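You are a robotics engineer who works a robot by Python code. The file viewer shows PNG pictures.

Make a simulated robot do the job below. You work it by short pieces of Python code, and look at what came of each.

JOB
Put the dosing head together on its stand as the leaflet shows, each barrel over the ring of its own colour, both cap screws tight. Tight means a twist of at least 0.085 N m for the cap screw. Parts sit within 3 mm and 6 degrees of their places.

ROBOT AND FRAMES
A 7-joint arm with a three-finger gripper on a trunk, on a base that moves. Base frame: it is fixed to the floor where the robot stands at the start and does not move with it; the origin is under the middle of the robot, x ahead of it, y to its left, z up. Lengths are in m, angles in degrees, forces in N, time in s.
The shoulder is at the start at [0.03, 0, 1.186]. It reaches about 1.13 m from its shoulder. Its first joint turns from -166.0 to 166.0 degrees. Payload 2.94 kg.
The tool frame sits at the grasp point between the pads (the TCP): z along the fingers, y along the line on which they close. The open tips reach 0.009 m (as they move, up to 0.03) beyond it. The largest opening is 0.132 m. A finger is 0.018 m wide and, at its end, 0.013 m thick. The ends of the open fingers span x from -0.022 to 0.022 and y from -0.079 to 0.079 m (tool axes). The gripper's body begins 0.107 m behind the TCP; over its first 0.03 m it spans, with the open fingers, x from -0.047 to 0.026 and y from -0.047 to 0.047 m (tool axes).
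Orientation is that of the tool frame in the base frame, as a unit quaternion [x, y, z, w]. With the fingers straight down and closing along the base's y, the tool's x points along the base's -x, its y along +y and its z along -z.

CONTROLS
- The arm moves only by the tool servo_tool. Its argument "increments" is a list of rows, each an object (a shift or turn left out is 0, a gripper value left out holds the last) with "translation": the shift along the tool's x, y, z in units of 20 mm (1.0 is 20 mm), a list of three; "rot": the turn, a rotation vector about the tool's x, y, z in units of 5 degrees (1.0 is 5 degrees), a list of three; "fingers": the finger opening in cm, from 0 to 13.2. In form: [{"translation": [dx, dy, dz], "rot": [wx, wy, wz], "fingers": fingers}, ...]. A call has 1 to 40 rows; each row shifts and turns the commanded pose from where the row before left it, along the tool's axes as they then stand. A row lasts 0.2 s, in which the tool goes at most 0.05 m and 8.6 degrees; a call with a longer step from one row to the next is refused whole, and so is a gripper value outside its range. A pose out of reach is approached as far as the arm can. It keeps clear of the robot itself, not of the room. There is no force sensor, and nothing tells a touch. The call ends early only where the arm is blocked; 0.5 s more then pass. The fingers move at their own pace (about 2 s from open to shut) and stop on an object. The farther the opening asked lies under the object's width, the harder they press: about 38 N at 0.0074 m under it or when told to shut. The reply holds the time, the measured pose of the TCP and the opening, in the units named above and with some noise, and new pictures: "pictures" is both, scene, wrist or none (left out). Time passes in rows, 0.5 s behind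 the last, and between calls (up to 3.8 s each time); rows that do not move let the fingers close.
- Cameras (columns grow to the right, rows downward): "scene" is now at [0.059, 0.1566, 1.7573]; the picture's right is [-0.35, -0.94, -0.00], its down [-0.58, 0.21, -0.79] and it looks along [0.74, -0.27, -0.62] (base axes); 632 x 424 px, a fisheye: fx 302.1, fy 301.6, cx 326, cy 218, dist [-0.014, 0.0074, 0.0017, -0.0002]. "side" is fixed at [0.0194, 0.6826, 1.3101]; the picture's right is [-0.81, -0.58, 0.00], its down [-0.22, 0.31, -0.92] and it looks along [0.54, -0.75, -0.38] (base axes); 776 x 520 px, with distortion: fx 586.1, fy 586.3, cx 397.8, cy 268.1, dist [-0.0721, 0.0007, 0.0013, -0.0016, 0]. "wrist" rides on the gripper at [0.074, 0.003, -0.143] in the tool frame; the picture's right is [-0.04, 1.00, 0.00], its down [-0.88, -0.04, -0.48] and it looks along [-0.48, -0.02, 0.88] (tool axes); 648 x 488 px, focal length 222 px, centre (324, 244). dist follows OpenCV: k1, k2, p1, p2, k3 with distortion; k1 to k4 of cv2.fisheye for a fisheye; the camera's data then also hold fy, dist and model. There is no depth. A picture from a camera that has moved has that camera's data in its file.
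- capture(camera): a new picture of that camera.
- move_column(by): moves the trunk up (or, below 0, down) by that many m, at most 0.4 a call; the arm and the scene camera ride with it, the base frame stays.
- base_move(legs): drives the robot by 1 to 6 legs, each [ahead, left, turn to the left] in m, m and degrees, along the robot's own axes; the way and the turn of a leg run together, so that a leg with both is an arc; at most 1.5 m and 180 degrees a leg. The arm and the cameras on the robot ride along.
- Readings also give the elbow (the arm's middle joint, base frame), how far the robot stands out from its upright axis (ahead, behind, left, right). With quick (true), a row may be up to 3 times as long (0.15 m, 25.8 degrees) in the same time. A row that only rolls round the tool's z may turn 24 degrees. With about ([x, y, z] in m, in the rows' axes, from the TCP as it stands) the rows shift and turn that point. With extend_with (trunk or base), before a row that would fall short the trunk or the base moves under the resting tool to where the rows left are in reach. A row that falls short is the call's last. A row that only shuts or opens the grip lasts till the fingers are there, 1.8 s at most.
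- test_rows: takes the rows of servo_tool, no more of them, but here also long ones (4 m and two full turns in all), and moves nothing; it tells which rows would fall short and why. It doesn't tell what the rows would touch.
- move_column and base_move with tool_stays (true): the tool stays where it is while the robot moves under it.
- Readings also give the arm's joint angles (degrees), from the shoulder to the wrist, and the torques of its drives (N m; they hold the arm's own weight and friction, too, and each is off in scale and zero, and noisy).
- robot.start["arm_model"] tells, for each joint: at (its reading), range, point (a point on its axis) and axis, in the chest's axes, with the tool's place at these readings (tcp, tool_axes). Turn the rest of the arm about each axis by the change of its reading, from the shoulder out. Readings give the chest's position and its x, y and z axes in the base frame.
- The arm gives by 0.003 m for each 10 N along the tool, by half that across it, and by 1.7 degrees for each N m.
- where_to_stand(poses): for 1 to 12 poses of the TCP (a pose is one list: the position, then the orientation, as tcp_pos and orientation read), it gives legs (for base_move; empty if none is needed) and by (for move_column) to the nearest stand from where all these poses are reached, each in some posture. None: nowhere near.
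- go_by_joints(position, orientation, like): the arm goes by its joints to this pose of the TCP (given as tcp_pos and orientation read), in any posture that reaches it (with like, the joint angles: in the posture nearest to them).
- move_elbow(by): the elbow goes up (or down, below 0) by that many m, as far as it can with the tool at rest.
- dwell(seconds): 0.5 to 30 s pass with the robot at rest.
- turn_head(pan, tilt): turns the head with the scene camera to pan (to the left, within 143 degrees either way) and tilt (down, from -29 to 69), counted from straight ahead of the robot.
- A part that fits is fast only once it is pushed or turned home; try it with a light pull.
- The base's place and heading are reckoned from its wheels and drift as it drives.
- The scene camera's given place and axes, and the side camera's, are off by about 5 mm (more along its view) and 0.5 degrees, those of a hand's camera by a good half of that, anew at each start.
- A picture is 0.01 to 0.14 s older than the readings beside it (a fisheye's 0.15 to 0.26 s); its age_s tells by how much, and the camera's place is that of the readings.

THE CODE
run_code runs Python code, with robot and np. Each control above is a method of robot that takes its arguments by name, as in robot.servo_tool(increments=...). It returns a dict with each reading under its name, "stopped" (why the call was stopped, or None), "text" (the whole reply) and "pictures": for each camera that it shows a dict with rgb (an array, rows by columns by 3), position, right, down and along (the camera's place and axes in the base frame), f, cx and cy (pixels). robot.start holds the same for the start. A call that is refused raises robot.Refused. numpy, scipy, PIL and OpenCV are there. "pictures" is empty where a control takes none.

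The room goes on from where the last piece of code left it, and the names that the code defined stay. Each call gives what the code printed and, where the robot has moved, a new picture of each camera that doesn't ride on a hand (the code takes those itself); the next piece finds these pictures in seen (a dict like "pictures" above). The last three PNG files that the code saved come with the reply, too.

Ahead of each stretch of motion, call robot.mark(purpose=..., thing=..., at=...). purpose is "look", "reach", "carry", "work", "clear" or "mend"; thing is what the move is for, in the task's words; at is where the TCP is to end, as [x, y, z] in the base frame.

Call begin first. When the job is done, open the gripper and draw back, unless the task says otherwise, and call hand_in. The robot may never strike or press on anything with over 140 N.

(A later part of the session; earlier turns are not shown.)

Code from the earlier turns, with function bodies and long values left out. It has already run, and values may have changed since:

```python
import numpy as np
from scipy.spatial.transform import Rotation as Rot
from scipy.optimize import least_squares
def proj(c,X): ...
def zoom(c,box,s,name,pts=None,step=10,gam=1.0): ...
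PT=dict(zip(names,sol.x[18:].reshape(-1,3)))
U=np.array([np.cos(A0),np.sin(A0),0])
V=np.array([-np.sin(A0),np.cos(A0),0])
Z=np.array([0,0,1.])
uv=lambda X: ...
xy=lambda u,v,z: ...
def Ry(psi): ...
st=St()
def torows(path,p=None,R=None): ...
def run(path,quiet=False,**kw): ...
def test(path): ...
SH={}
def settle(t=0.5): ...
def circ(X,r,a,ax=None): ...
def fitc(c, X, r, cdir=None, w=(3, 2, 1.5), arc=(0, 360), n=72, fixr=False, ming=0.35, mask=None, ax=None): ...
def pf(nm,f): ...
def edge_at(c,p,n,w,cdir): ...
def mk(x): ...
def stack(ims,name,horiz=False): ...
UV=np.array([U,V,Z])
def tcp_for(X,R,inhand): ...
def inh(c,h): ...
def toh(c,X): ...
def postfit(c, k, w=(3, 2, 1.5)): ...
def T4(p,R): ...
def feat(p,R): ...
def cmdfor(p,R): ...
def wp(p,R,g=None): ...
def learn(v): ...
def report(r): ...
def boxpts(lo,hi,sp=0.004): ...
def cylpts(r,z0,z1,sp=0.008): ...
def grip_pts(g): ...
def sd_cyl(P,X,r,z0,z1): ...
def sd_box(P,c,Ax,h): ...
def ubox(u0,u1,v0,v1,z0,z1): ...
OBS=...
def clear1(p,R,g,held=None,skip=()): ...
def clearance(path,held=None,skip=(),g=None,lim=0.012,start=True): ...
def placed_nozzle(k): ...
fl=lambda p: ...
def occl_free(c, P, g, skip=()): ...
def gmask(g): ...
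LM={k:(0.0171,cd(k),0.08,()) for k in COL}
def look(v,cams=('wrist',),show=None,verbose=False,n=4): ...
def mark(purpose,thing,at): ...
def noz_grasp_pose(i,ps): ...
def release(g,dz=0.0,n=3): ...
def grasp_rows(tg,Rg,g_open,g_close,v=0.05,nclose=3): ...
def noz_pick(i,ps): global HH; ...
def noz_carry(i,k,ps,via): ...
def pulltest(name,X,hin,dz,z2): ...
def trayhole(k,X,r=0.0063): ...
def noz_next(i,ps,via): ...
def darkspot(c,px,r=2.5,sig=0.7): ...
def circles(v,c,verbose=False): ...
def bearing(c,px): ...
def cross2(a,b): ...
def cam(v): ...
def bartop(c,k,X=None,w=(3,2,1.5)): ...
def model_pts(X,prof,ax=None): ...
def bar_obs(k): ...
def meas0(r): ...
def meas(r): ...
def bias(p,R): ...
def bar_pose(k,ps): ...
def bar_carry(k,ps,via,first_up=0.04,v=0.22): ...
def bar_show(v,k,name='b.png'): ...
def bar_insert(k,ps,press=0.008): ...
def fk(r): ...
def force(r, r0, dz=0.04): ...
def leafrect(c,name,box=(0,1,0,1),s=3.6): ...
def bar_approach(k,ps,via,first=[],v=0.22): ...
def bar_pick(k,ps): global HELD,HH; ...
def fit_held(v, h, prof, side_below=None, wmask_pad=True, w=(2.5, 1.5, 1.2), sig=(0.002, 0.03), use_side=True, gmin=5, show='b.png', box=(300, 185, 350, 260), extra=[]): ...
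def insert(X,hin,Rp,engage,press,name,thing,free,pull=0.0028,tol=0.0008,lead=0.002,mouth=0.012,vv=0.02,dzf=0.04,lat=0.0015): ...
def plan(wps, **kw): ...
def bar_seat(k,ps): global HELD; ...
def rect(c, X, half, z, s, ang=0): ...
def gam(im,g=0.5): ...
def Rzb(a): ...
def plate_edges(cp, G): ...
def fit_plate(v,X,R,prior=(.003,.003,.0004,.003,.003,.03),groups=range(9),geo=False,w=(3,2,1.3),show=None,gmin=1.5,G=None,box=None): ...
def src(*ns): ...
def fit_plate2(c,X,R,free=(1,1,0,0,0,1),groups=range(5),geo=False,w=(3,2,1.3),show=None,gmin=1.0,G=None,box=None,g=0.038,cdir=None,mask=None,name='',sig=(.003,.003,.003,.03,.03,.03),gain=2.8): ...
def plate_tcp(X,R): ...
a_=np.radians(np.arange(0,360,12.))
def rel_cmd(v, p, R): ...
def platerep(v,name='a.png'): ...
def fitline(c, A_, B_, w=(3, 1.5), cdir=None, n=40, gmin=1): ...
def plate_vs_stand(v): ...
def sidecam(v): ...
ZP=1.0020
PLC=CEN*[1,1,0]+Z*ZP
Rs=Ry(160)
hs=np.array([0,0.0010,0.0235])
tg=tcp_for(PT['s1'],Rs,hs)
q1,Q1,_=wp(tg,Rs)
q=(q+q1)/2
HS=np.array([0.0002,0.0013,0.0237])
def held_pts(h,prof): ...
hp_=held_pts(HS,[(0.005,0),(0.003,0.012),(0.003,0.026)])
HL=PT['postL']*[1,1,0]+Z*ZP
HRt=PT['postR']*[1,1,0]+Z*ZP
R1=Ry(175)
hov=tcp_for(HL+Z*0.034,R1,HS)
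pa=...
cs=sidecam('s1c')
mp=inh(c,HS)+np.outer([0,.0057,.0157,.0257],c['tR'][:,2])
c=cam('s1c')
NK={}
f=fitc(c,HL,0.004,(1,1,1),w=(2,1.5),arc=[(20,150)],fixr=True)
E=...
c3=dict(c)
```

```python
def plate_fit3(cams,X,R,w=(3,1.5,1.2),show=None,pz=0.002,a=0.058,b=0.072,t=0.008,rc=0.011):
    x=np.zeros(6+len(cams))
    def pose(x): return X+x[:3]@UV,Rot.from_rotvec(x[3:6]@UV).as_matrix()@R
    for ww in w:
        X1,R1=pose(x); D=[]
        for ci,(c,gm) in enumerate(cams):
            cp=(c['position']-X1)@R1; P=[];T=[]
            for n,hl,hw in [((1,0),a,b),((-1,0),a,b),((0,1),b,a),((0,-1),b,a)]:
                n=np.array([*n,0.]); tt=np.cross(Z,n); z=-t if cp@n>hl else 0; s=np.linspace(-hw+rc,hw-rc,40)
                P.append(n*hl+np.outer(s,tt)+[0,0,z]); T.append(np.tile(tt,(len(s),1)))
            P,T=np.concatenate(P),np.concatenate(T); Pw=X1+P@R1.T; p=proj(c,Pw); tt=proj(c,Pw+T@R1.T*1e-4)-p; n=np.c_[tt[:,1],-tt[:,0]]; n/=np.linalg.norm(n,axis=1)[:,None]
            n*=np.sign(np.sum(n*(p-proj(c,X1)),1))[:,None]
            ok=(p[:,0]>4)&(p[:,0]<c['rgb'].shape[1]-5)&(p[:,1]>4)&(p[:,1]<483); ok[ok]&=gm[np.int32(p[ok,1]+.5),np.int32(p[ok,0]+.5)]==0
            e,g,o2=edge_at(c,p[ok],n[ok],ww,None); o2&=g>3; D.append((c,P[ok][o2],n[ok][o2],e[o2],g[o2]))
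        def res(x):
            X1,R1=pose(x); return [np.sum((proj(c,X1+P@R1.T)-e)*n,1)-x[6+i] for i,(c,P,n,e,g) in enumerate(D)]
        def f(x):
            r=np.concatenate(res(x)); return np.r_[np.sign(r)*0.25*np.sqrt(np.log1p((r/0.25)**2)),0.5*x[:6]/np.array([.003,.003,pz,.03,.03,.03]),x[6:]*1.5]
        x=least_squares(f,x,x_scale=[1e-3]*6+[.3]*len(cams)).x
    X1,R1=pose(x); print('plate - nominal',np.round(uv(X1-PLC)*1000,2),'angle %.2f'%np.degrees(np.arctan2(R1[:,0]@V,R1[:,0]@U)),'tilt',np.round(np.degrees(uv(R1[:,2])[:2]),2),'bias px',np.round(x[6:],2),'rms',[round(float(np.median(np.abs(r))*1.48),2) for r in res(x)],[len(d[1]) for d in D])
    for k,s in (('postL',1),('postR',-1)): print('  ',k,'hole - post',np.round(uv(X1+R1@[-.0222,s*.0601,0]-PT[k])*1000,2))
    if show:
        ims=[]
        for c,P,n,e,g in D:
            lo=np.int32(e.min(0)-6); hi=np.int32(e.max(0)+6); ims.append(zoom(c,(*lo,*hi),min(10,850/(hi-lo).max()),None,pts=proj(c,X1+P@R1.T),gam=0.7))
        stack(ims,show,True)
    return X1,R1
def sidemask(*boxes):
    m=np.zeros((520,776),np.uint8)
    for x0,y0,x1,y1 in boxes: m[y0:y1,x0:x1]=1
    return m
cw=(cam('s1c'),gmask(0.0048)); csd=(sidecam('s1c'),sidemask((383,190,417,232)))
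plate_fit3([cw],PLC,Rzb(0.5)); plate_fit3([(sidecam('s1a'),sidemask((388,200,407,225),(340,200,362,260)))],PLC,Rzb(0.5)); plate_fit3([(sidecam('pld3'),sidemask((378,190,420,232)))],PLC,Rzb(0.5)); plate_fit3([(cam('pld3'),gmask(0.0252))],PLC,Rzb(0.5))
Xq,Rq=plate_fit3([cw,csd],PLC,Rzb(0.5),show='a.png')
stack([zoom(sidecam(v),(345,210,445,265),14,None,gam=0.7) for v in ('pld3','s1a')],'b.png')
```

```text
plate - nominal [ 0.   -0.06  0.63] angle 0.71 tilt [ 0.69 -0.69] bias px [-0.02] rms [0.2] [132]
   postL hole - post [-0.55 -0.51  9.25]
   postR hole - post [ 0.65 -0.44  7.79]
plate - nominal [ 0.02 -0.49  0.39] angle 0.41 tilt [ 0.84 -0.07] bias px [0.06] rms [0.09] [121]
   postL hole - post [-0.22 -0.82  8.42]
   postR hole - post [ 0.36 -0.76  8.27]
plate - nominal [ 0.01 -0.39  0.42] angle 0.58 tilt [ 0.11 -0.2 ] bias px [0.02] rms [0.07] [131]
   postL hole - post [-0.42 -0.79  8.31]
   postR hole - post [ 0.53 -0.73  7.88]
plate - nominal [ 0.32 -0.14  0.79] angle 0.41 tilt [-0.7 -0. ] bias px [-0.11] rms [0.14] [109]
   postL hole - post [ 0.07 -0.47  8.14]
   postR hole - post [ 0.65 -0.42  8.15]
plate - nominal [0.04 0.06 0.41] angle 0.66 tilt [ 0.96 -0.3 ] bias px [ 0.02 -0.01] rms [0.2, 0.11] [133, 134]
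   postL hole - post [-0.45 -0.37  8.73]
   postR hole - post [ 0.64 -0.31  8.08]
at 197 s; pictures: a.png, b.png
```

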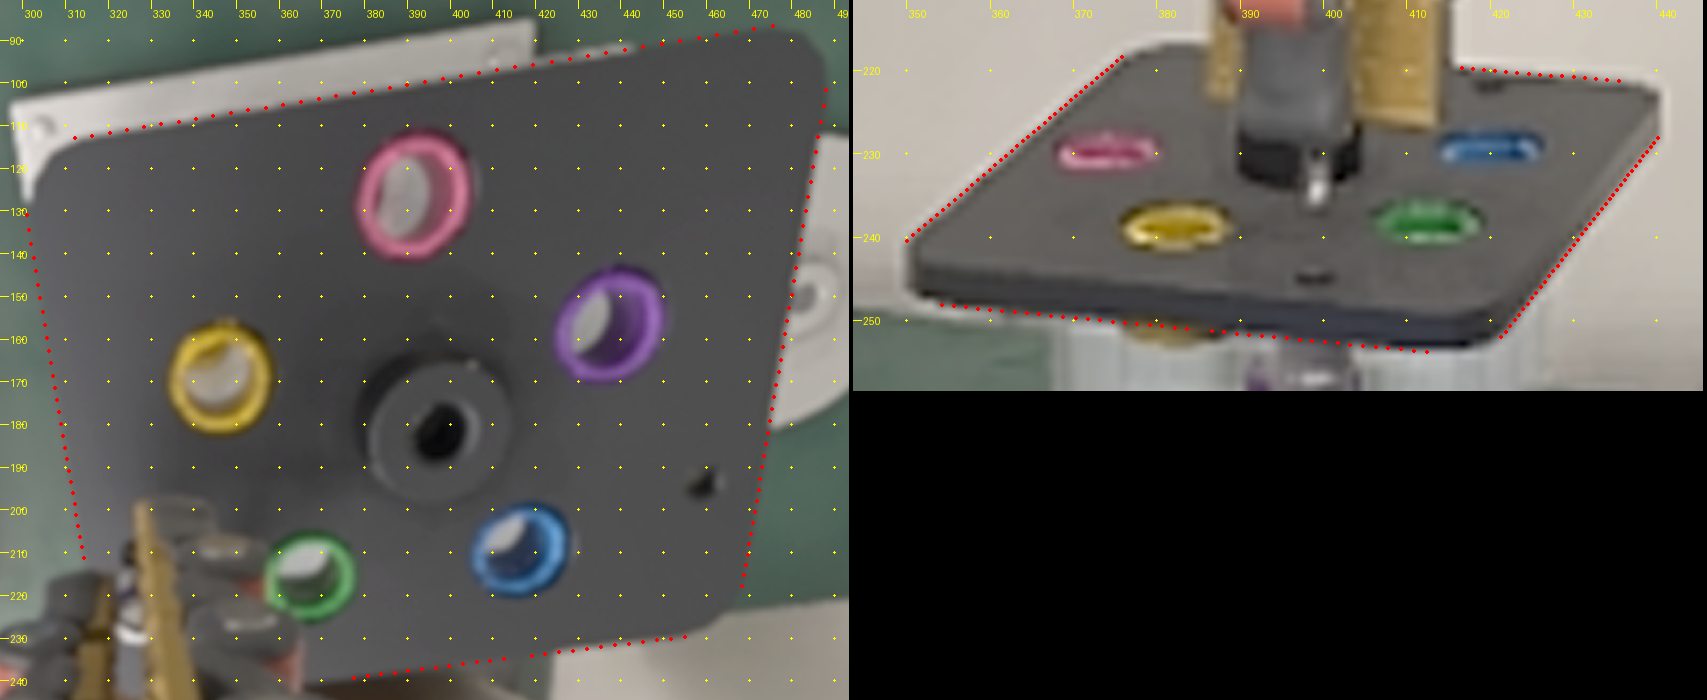

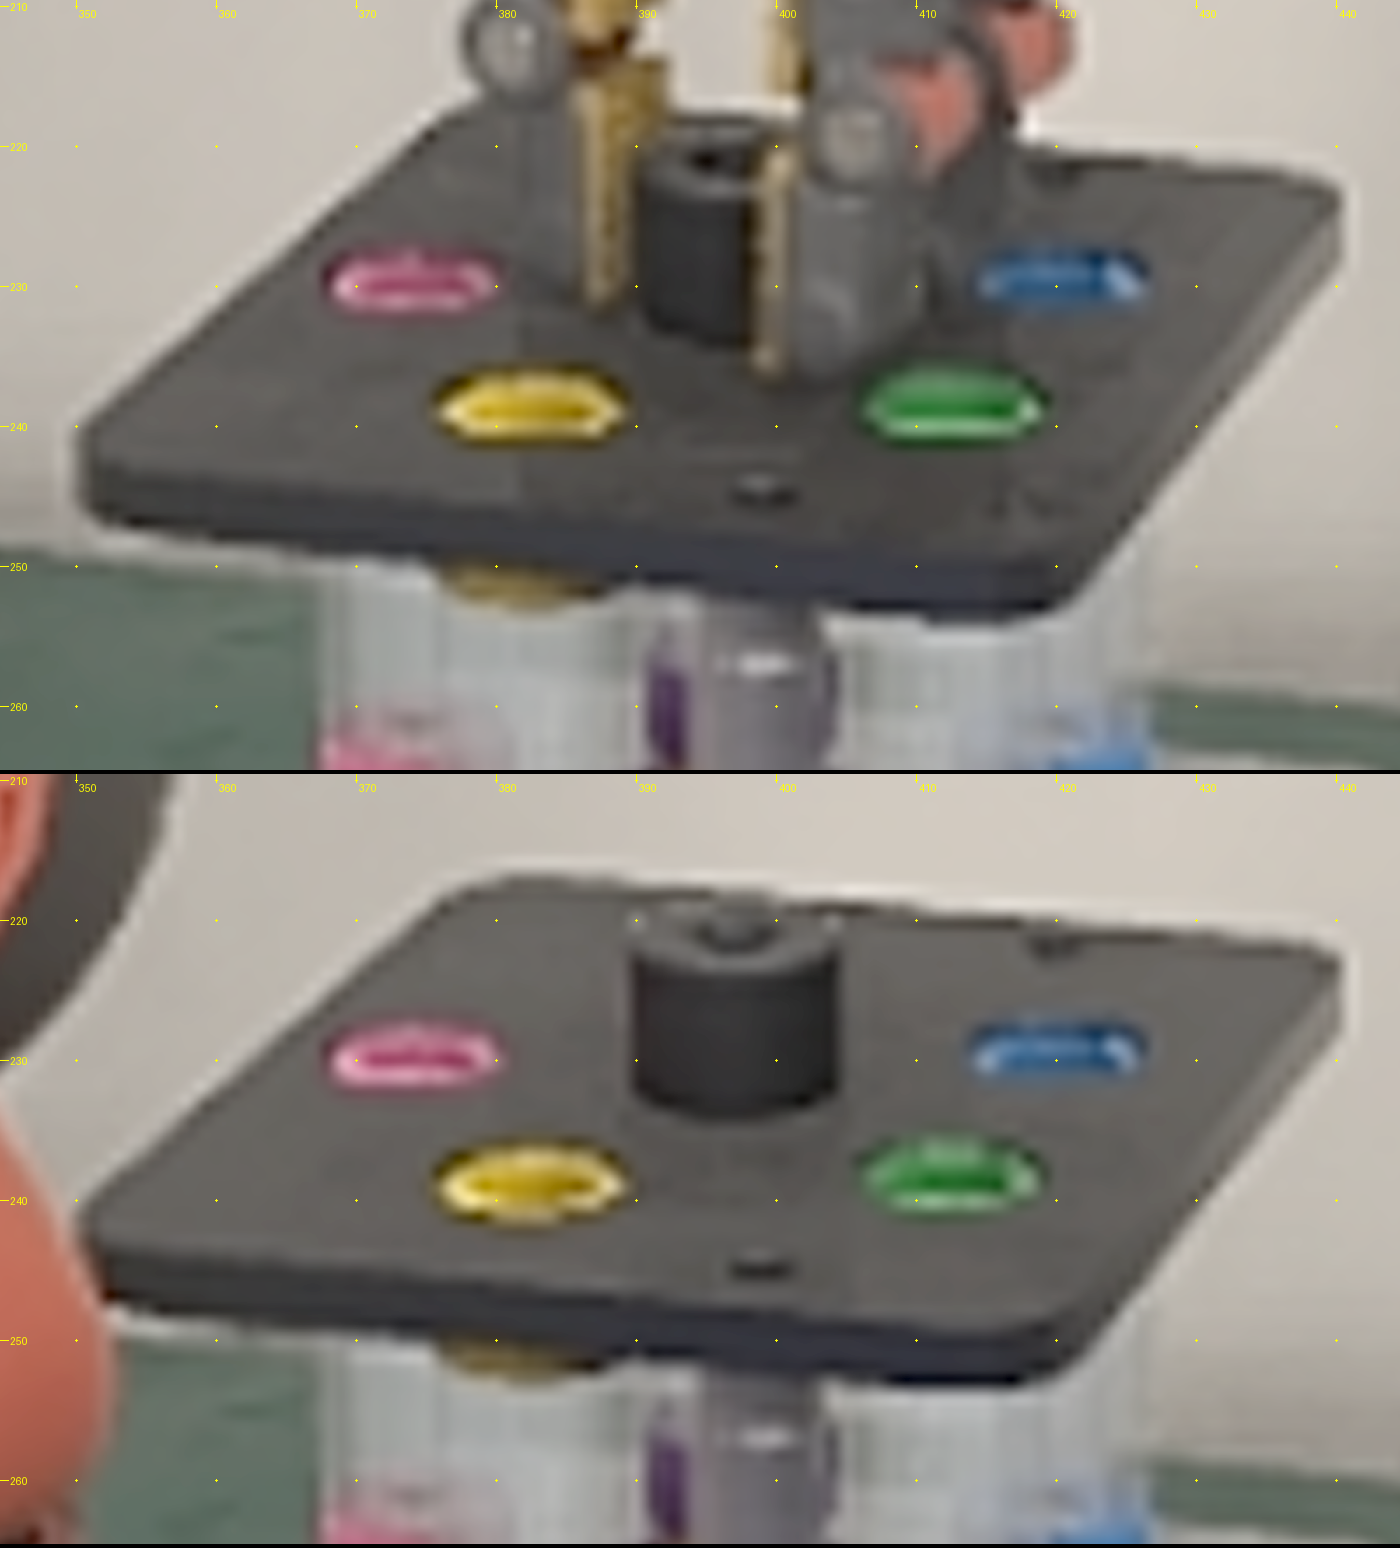

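```python
for k,(X,r_,cd) in NK.items(): PT['k'+k]=X; LM['k'+k]=(r_,cd,0.2,())
LM['Th1'],LM['Th2'],LM['Th3'],LM['Th4'],LM['Th5']=[(0.0061,(0,0,1),0.22,())]*5
learn('s1c'); c=cam('s1c'); print('tip now',uv(inh(c,HS+[0,0,0.019])-HL)*1000)
ZP=1.0026; HL=PT['postL']*[1,1,0]+Z*ZP-U*0.0002-V*0.0002; LS=0.019
tg=tcp_for(HL+Z*(LS-0.004),R1,HS); q,Q=rel_cmd('s1c',tg,R1); q1,Q1,_=wp(tg,R1); print(uv(q-q1)*1000); q=(q+q1)/2
mark('work','cap screw',tcp_for(HL+Z*0.008,R1,HS)); run(plan([(q+Z*0.008,Q1,None),(q,Q1,None)],v=0.02,blend=0.002))
def screwrep(v,H,free,name='a.png',hs=None):
    hs=HS if hs is None else hs
    c=look(v,('wrist','side'),n=6); cs=sidecam(v); print('head top - hole',uv(inh(c,hs)-H)*1000,'force',force(st.last,SH[free]['r']))
    if name:
        mp=inh(c,hs)+np.outer([0,.0057,LS],c['tR'][:,2]); x0,y0=np.int32(proj(cs,H)[0])
        stack([zoom(c,(305,200,345,240),18,None,pts=proj(c,mp),gam=0.7),zoom(cs,(x0-20,y0-28,x0+20,y0+12),18,None,gam=0.7,pts=proj(cs,mp))],name,True)
    return c
c=screwrep('s1d1',HL,'s1c')
e=uv(inh(c,HS)-HL)
if e[2]<LS-0.002 and np.hypot(*e[:2])<0.0015:
    run(plan([(st.p-Z*(e[2]-0.0057-0.002),None,None)],v=0.02)); c=screwrep('s1d2',HL,'s1c','b.png')
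```

```text
off [-0.99  2.    0.5 ] [-0.25 -0.01  0.54] pred [-0.59  1.77 -0.55]
tip now [-0.3101  0.2039 16.0601]
[ 0.107  -0.039  -0.2984]
t=199.0 uvz [ 481.6 -156.5 1041.5] err [-0.4  0.2  0.3] rot [-0.02 -0.11  0.17] gap 0.0048 q [-34.1, -13.8, 34.9, 118.6, 0.0, 40.0, -158.2] tq [-0.07, -12.9, -17.76, -9.86, -0.14, -0.27, 0.13] 
loc s1d1 [ 482.06 -156.88 1041.22] corr [ 0.43 -0.36 -0.28] [-0.03  0.02 -0.01] sd [0.13 0.14 0.24] tilt [ 0.1  -0.05] res 0.61
  seen ['s2', 'sp', 'dtop', 'Th1', 'Th2', 'Th3', 'Th5', 'Th4', 'khp', 'khy', 'khg', 'khb', 'khv']
head top - hole [ 0.1545 -0.2324 14.9234] force [-0.2 -0.2  0.7]
t=200.0 uvz [ 483.6 -156.4 1038.2] err [1.5 0.3 4.3] rot [ 0.11 -0.03  0.06] gap 0.0048 q [-33.9, -13.3, 35.2, 118.3, 0.3, 39.6, -158.5] tq [1.46, -8.86, -13.5, -7.65, -0.78, -1.11, 0.12] 
loc s1d2 [ 482.46 -156.27 1037.5 ] corr [-1.09  0.12 -0.7 ] [-0.05  0.01  0.05] sd [0.14 0.16 0.29] tilt [0.01 0.06] res 0.74
  seen ['s2', 'sp', 'Th1', 'Th2', 'Th3', 'Th5', 'Th4', 'khp', 'khy', 'khg', 'khb', 'khv']
head top - hole [ 0.5178  0.4201 11.2037] force [-3.8  2.3 13.4]
at 200 s; pictures: scene, side, a.png, b.png
```

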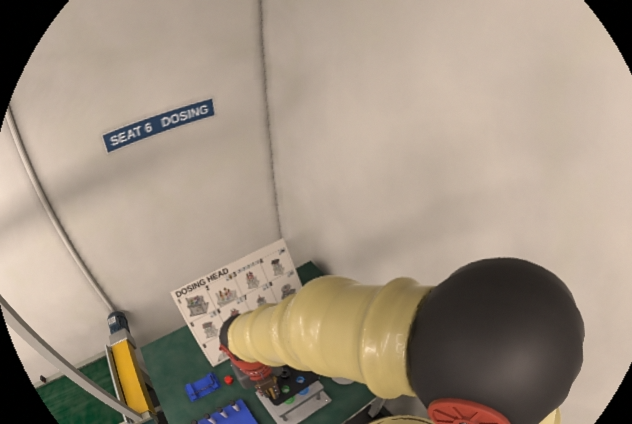

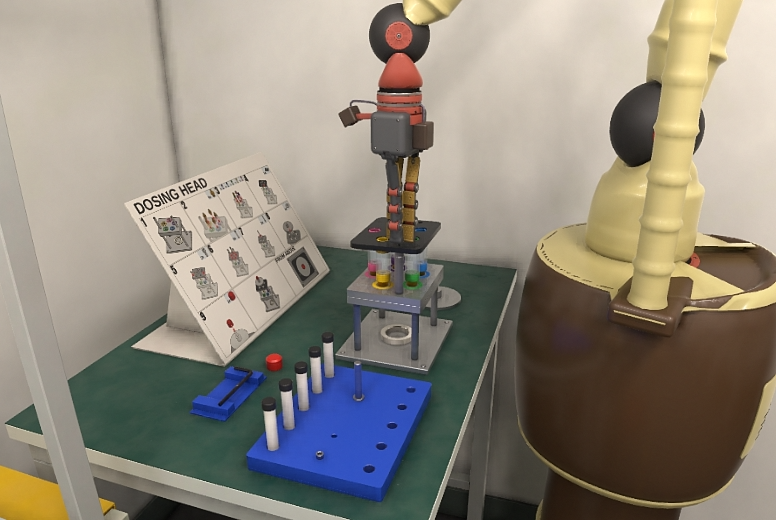

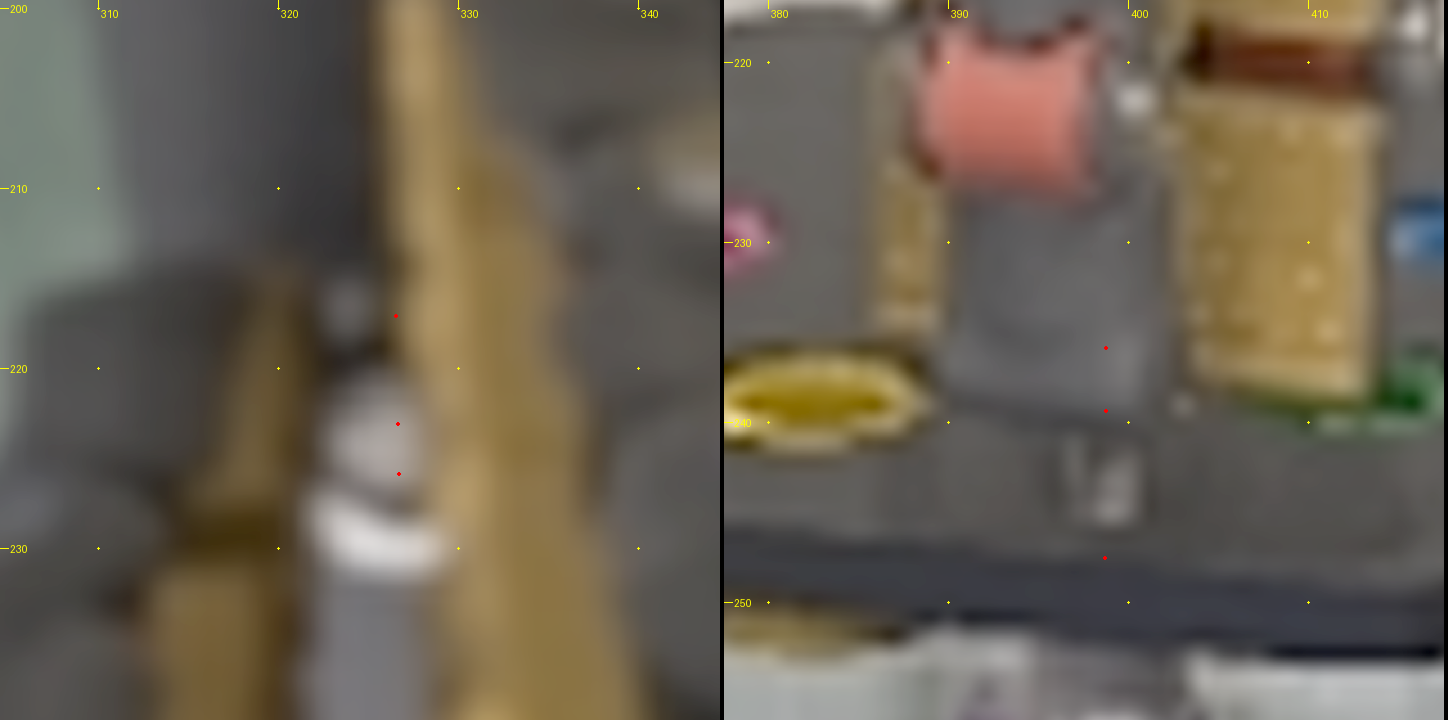

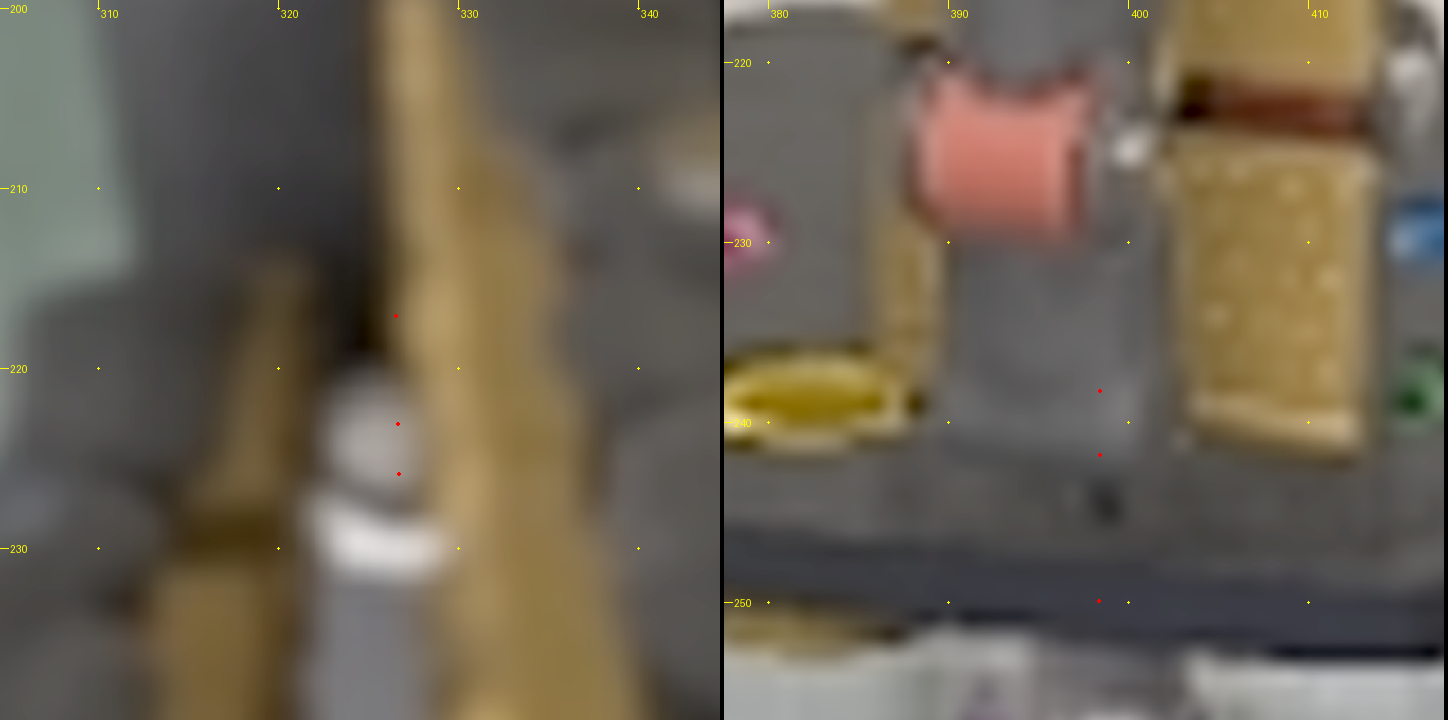

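```python
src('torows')
for ps in (175,135,90,45,0,-45,-90,-135,-145): print(ps,np.round(uv(bias(st.p,Ry(ps))[:3])*1000,2),np.round(np.degrees(uv(bias(st.p,Ry(ps))[3:])),2))
def rollpath(deg,ab,dz=0.0,step=20,dxy=None,p0=None,R0=None,g=None):
    # roll about the tool's z through the tool point ab; positive is clockwise seen from above
    p0=st.p if p0 is None else p0; R0=st.R if R0 is None else R0; n=int(np.ceil(abs(deg)/step))+1; wt=np.ones(n); wt[[0,-1]]=0.5; f=np.cumsum(wt)/wt.sum(); out=[]
    X=p0+R0@ab
    for t in f:
        R=R0@Rot.from_euler('z',deg*t,degrees=True).as_matrix(); out.append((X+Z*dz*t+(0 if dxy is None else dxy*t)-R@ab,R,st.g if g is None else g))
    return out
pa=rollpath(318,HS*[1,1,0]); test(pa); print(torows(pa)[:3])
print(robot.start['arm_model'][-1] if isinstance(robot.start['arm_model'],list) else robot.start['arm_model'])
```

```text
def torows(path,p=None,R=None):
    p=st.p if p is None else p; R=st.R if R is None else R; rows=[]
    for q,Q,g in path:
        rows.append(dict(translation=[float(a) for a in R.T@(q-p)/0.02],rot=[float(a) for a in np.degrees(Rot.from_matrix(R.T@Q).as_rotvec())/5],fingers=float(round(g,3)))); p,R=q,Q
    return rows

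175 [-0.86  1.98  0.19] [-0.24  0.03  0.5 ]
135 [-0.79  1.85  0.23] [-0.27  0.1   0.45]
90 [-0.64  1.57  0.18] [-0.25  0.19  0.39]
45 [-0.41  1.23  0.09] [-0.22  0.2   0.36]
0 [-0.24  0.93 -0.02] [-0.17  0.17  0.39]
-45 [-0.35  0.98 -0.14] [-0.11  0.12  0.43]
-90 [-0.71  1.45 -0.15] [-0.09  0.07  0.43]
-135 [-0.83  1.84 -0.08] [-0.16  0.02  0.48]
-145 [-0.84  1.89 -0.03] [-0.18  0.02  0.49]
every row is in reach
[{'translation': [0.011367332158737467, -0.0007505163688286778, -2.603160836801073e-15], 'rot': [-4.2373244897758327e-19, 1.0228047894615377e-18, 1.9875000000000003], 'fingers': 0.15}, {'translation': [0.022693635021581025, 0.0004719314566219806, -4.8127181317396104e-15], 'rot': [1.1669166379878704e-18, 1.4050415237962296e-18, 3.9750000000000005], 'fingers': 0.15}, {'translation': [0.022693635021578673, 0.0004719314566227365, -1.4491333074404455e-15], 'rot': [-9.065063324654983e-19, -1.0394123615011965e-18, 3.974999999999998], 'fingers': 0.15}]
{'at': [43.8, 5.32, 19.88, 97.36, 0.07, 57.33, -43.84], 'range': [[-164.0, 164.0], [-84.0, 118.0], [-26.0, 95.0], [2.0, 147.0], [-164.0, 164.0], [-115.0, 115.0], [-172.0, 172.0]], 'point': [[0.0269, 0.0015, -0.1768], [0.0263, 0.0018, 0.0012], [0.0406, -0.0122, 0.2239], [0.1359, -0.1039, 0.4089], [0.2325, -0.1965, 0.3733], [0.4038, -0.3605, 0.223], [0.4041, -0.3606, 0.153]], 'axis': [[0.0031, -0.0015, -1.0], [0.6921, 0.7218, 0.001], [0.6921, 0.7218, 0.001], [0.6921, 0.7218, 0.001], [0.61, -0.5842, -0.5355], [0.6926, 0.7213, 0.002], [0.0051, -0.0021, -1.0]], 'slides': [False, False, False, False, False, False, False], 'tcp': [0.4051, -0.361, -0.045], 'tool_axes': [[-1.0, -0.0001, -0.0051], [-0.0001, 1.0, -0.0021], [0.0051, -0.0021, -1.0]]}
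at 200 s; pictures: scene, side
```

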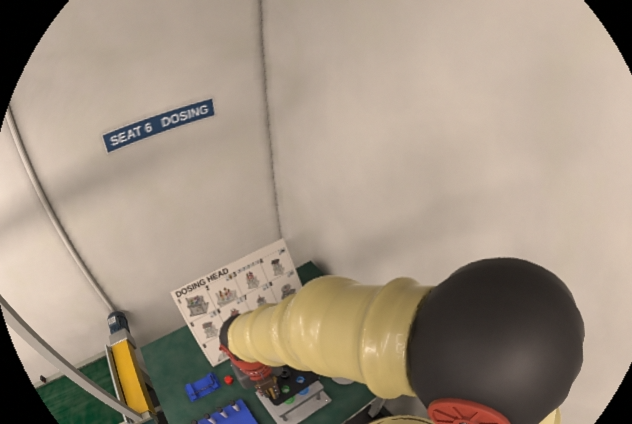

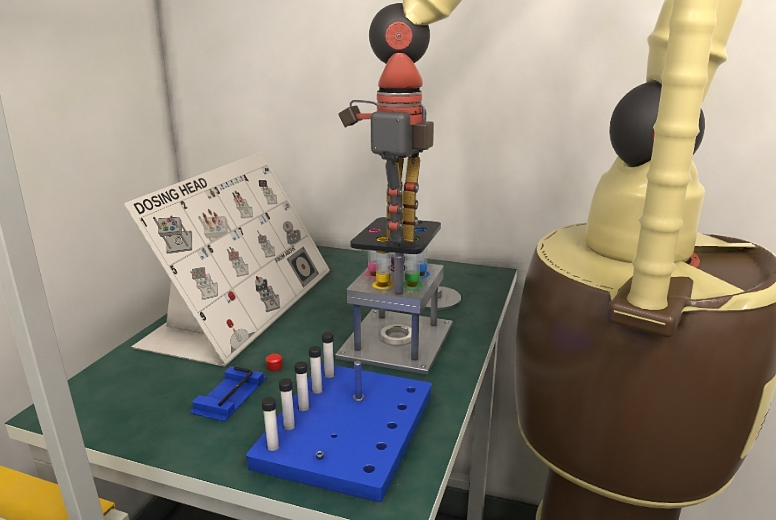

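```python
AB=np.array([0,0.0009,0])
def runroll(pa):
    try: return run(pa)
    except robot.Refused as e: print('refused:',str(e)[:200]); return run(pa,quick=True)
pa=rollpath(318,AB,dz=0.001)
mark('work','cap screw',inh(c,[0,0,0])-Z*0.002); runroll(pa)
c=screwrep('s1e1',HL,'s1c')
```

```text
t=203.9 uvz [ 482.3 -156.2 1037.6] err [0.8 0.8 2.9] rot [ 0.12  0.28 -0.18] gap 0.0048 q [-33.9, -12.8, 34.5, 118.9, 0.4, 39.4, 159.7] tq [0.19, -12.64, -17.08, -10.11, -0.27, -1.54, 0.03] 
loc s1e1 [ 481.61 -156.62 1036.69] corr [-0.64 -0.43 -0.91] [ 0.01 -0.02  0.37] sd [0.13 0.23 0.3 ] tilt [-0.24  0.2 ] res 1.19
  seen ['s2', 'sp', 'Th1', 'Th2', 'Th3', 'Th5', 'Th4', 'khp', 'khy', 'khv']
head top - hole [ 0.4228  0.5289 10.3855] force [-4.1 -0.7  6.1]
at 204 s; pictures: scene, side, a.png
```

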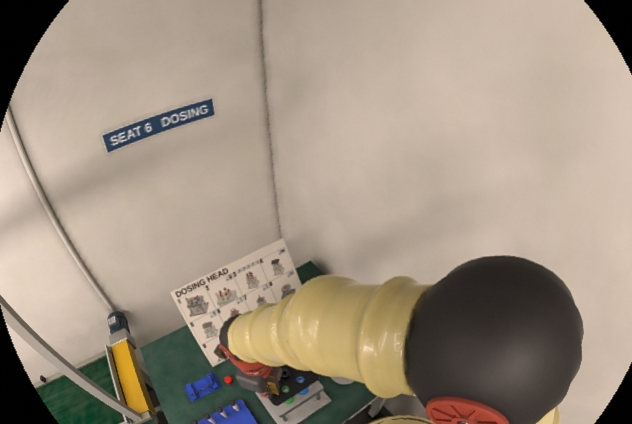

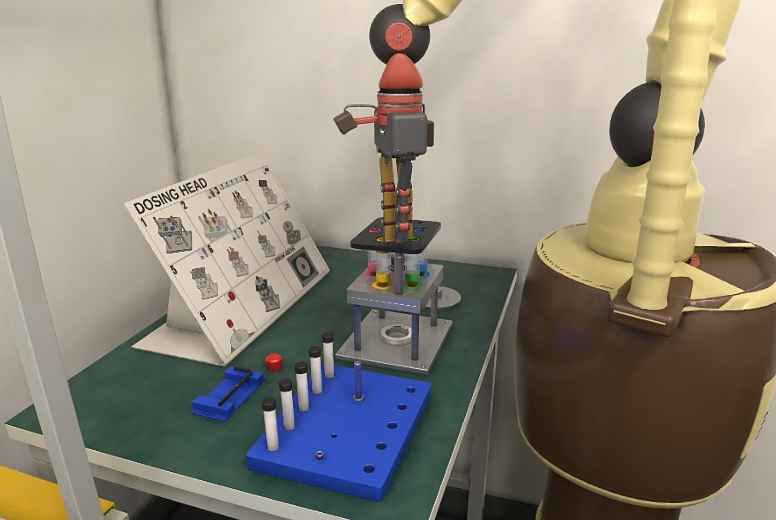

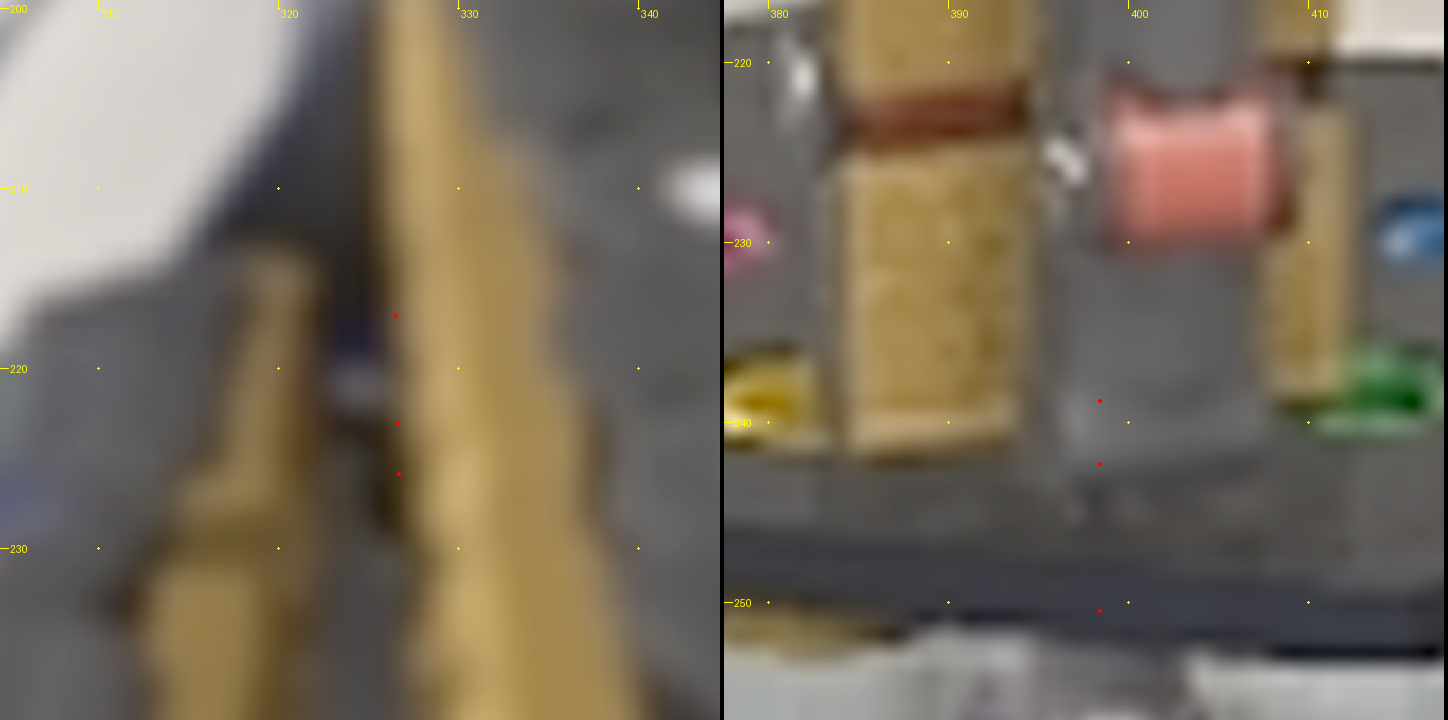

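```python
z0=c['tp'][2]
run(plan([(st.p+Z*0.0048,None,None)],v=0.03)); c=screwrep('s1e2',HL,'s1c'); print('rose',(c['tp'][2]-z0)*1000)
```

```text
t=204.3 uvz [ 482.3 -156.2 1037.6] err [ 0.9  0.7 -1.9] rot [ 0.12  0.28 -0.29] gap 0.0048 q [-33.9, -13.0, 34.5, 119.0, 0.5, 39.5, 159.6] tq [0.7, -15.73, -20.51, -12.59, -0.31, -1.3, 0.06] 
loc s1e2 [ 481.49 -156.65 1036.67] corr [-0.86 -0.43 -0.93] [-0.03 -0.07  0.01] sd [0.16 0.23 0.4 ] tilt [-0.19  0.15] res 1.06
  seen ['s2', 'sp', 'Th1', 'Th2', 'Th3', 'Th5', 'Th4', 'khp', 'khy']
head top - hole [ 0.3145  0.4736 10.3651] force [-3.5 -0.1 -3.2]
rose -0.02167726503077283
at 204 s; pictures: scene, side, a.png
```

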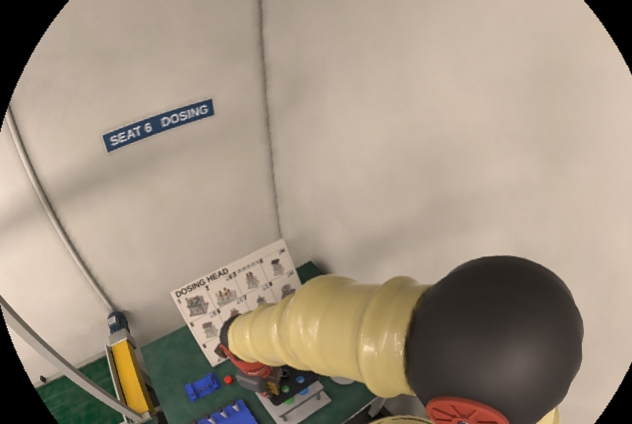

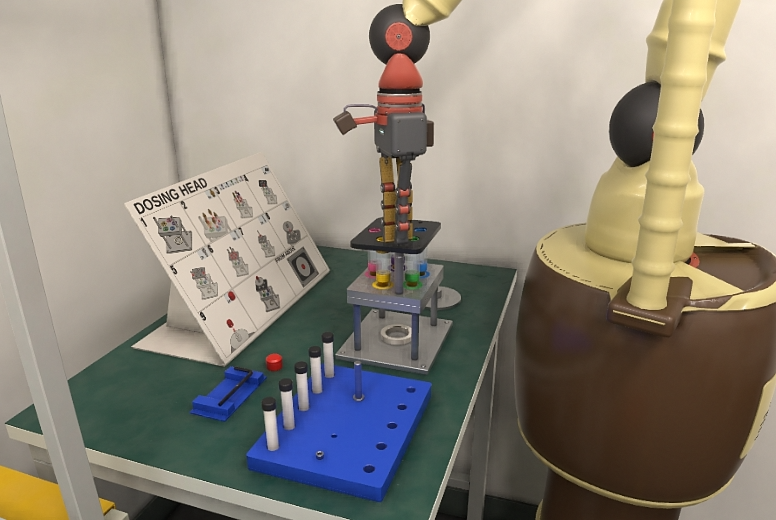

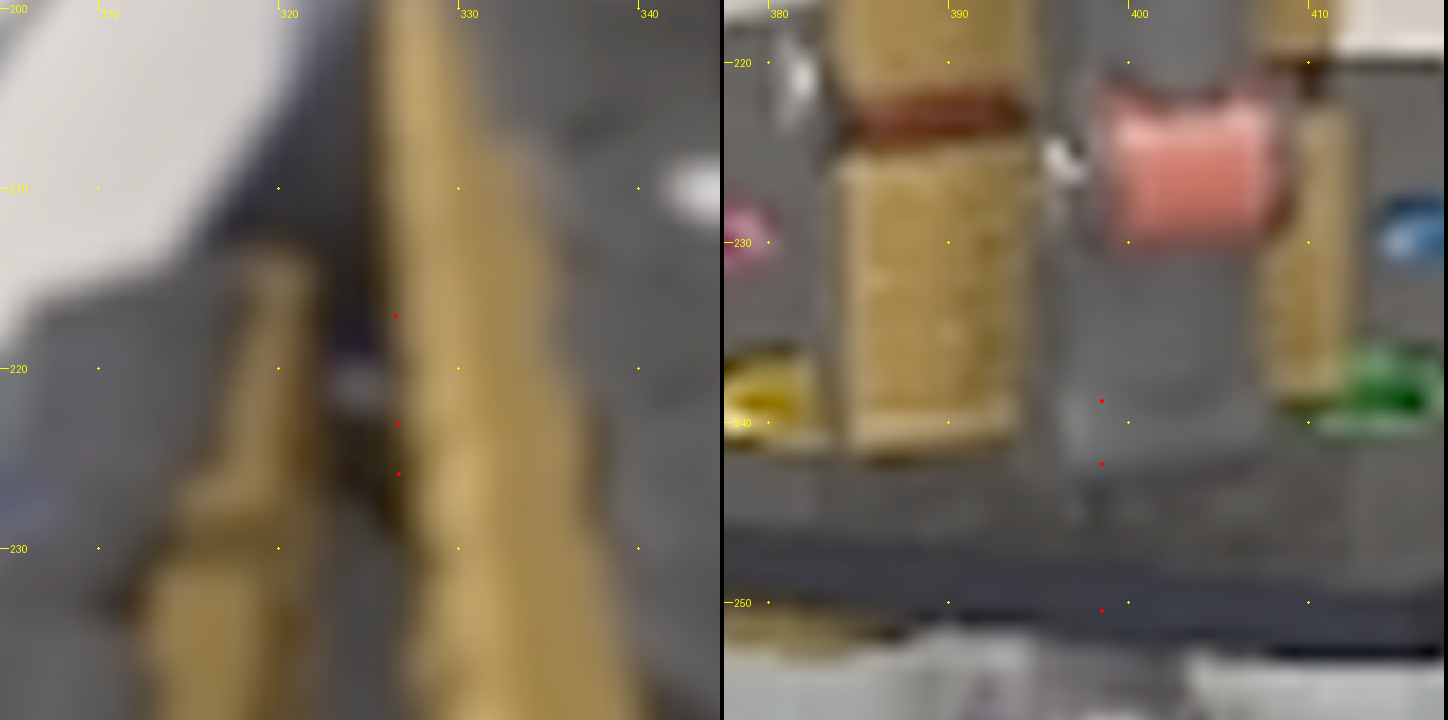

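```python
def psi(R): return np.degrees(np.arctan2(-R[:,0]@V,-R[:,0]@U))
print(psi(st.R))
OBS['scL']=('c',HL,0.005,ZP,ZP+0.0105)
Rs=Ry(0); hs=np.array([0,0.0011,0.0235]); hov=tcp_for(PT['s2'],Rs,hs)+Z*0.018
p1=st.p-Z*0.0018; pa0=[(p1,st.R,st.g)]+[(p1,st.R,1.6)]*3
pa=plan([(p1+Z*0.03,None,1.6),wp(xy(0.485,-0.05,1.06),Ry(-105)),wp(xy(0.49,0.08,0.985),Ry(-45)),wp(hov+Z*0.035,Ry(-3)),wp(hov,Rs)],v=0.2,w=40,blend=0.015,p0=p1,g0=1.6)
clearance(pa0+pa,lim=0.03); test(pa0+pa)
mark('clear','cap screw',p1+Z*0.03); run(pa0)
c=screwrep('s1f',HL,'s1c')
```

```text
-143.50668502934346
  clearance {'scL': (np.float64(-2.8), 0), 'plate': (np.float64(6.5), 1), 's2': (np.float64(12.2), 25), 'postL': (np.float64(14.1), 1), 'tray': (np.float64(17.9), 25), 'platehub': (np.float64(23.9), 1)} rows 26
every row is in reach
t=205.5 uvz [ 482.9 -156.5 1038.6] err [1.5 0.4 0.9] rot [ 0.12  0.28 -0.29] gap 0.0162 q [-33.9, -13.0, 34.4, 118.9, 0.4, 39.7, 159.7] tq [-0.07, -13.12, -17.54, -9.49, -0.15, -0.2, 0.12] 
loc s1f [ 482.13 -157.35 1038.  ] corr [-0.76 -0.86 -0.6 ] [-0.02 -0.03  0.03] sd [0.16 0.26 0.31] tilt [-0.23  0.17] res 1.1
  seen ['s2', 'sp', 'Th1', 'Th2', 'Th3', 'Th5', 'Th4', 'khp', 'khy', 'khv']
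head top - hole [ 0.9382 -0.2232 11.6902] force [ 0.1 -0.1  0.8]
at 206 s; pictures: scene, side, a.png
```

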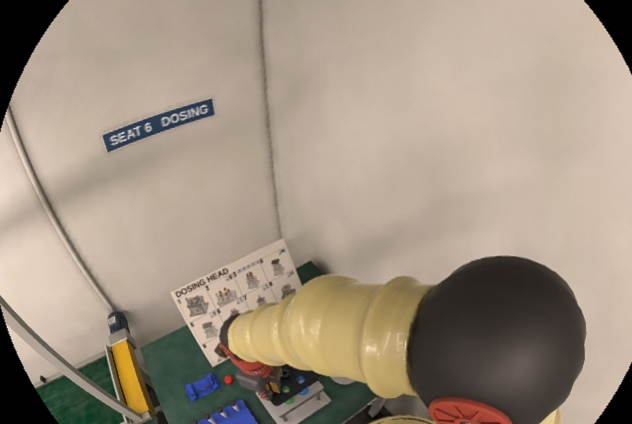

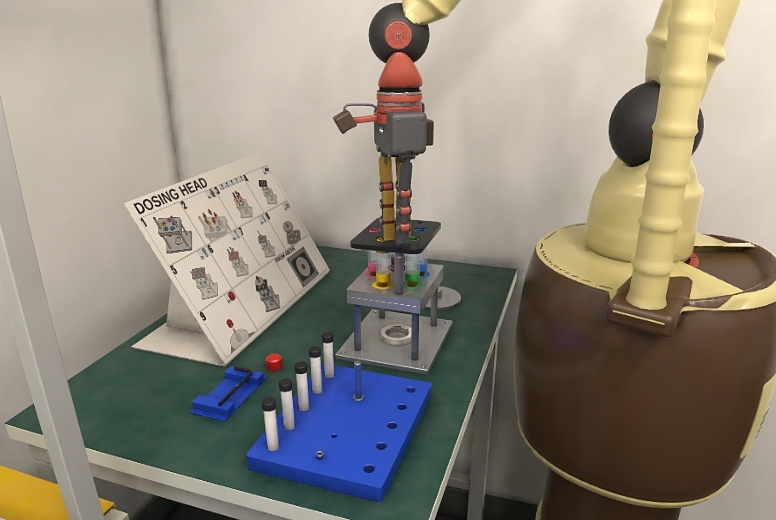

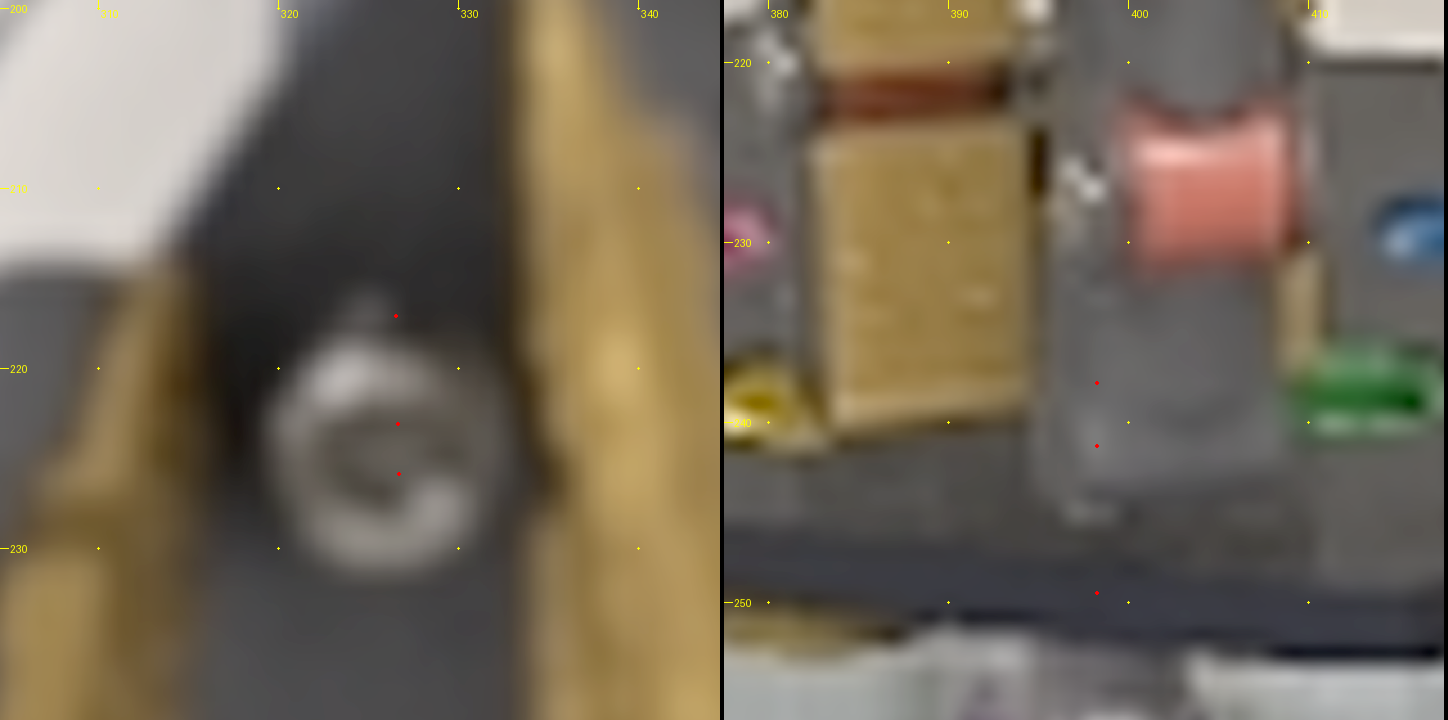

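```python
mark('reach','cap screw',hov-Z*0.018); run(pa); settle()
c=look('s2a',('wrist','side'),show='a.png',verbose=True,n=8); learn('s2a'); cs=sidecam('s2a')
mp=model_pts(HL,[(0.005,0.0104),(0.005,0.0047)])[::3]
stack([zoom(cs,(380,225,420,260),22,None,gam=0.7),zoom(cs,(380,225,420,260),22,None,gam=0.7,pts=proj(cs,mp))],'b.png',True)
```

```text
t=210.5 uvz [490.3 124.8 869.9] err [-3.2  1.   1.4] rot [ 0.23 -0.04 -0.1 ] gap 0.0162 q [-64.3, 19.6, 38.8, 92.5, 0.0, 28.6, 47.3] tq [-0.02, -26.77, -20.79, -7.61, -0.14, -0.3, 0.11] 
t=211.0 uvz [490.5 124.9 869.9] err [-3.1  1.1  1.4] rot [ 0.23 -0.04 -0.1 ] gap 0.0162 q [-64.3, 19.6, 38.8, 92.5, 0.0, 28.6, 47.3] tq [0.03, -26.88, -20.94, -7.69, -0.16, -0.23, 0.11] 
s2 [493.2  125.23 827.01] r=4.94 rms=0.20 n=70 px=[325.56 219.08]
sp [493.63  -6.92 880.73] r=5.12 rms=0.17 n=72 px=[131.94 258.16]
Th1 [428.99 -51.1  820.5 ] r=6.43 rms=0.19 n=57 px=[ 96.97 149.48]
Th2 [428.76  -7.16 820.5 ] r=6.63 rms=0.19 n=66 px=[152.04 146.32]
Th3 [428.79  36.64 820.5 ] r=6.59 rms=0.21 n=66 px=[207.66 143.5 ]
Th5 [428.38 124.77 820.5 ] r=6.73 rms=0.19 n=72 px=[321.25 137.05]
Th4 [428.63  80.69 820.5 ] r=6.64 rms=0.15 n=65 px=[264.11 140.36]
loc s2a [491.59 124.65 869.48] corr [ 1.14 -0.25 -0.42] [ 0.06 -0.04 -0.19] sd [0.28 0.22 0.31] tilt [0.07 0.28] res 1.21
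  seen ['s2', 'sp', 'Th2', 'Th3', 'Th4']
  off [-2.02  1.8   0.23] [ 0.02 -0.04  0.19] pred [-0.05  0.95 -0.73]
at 211 s; pictures: scene, side, a.png, b.png
```

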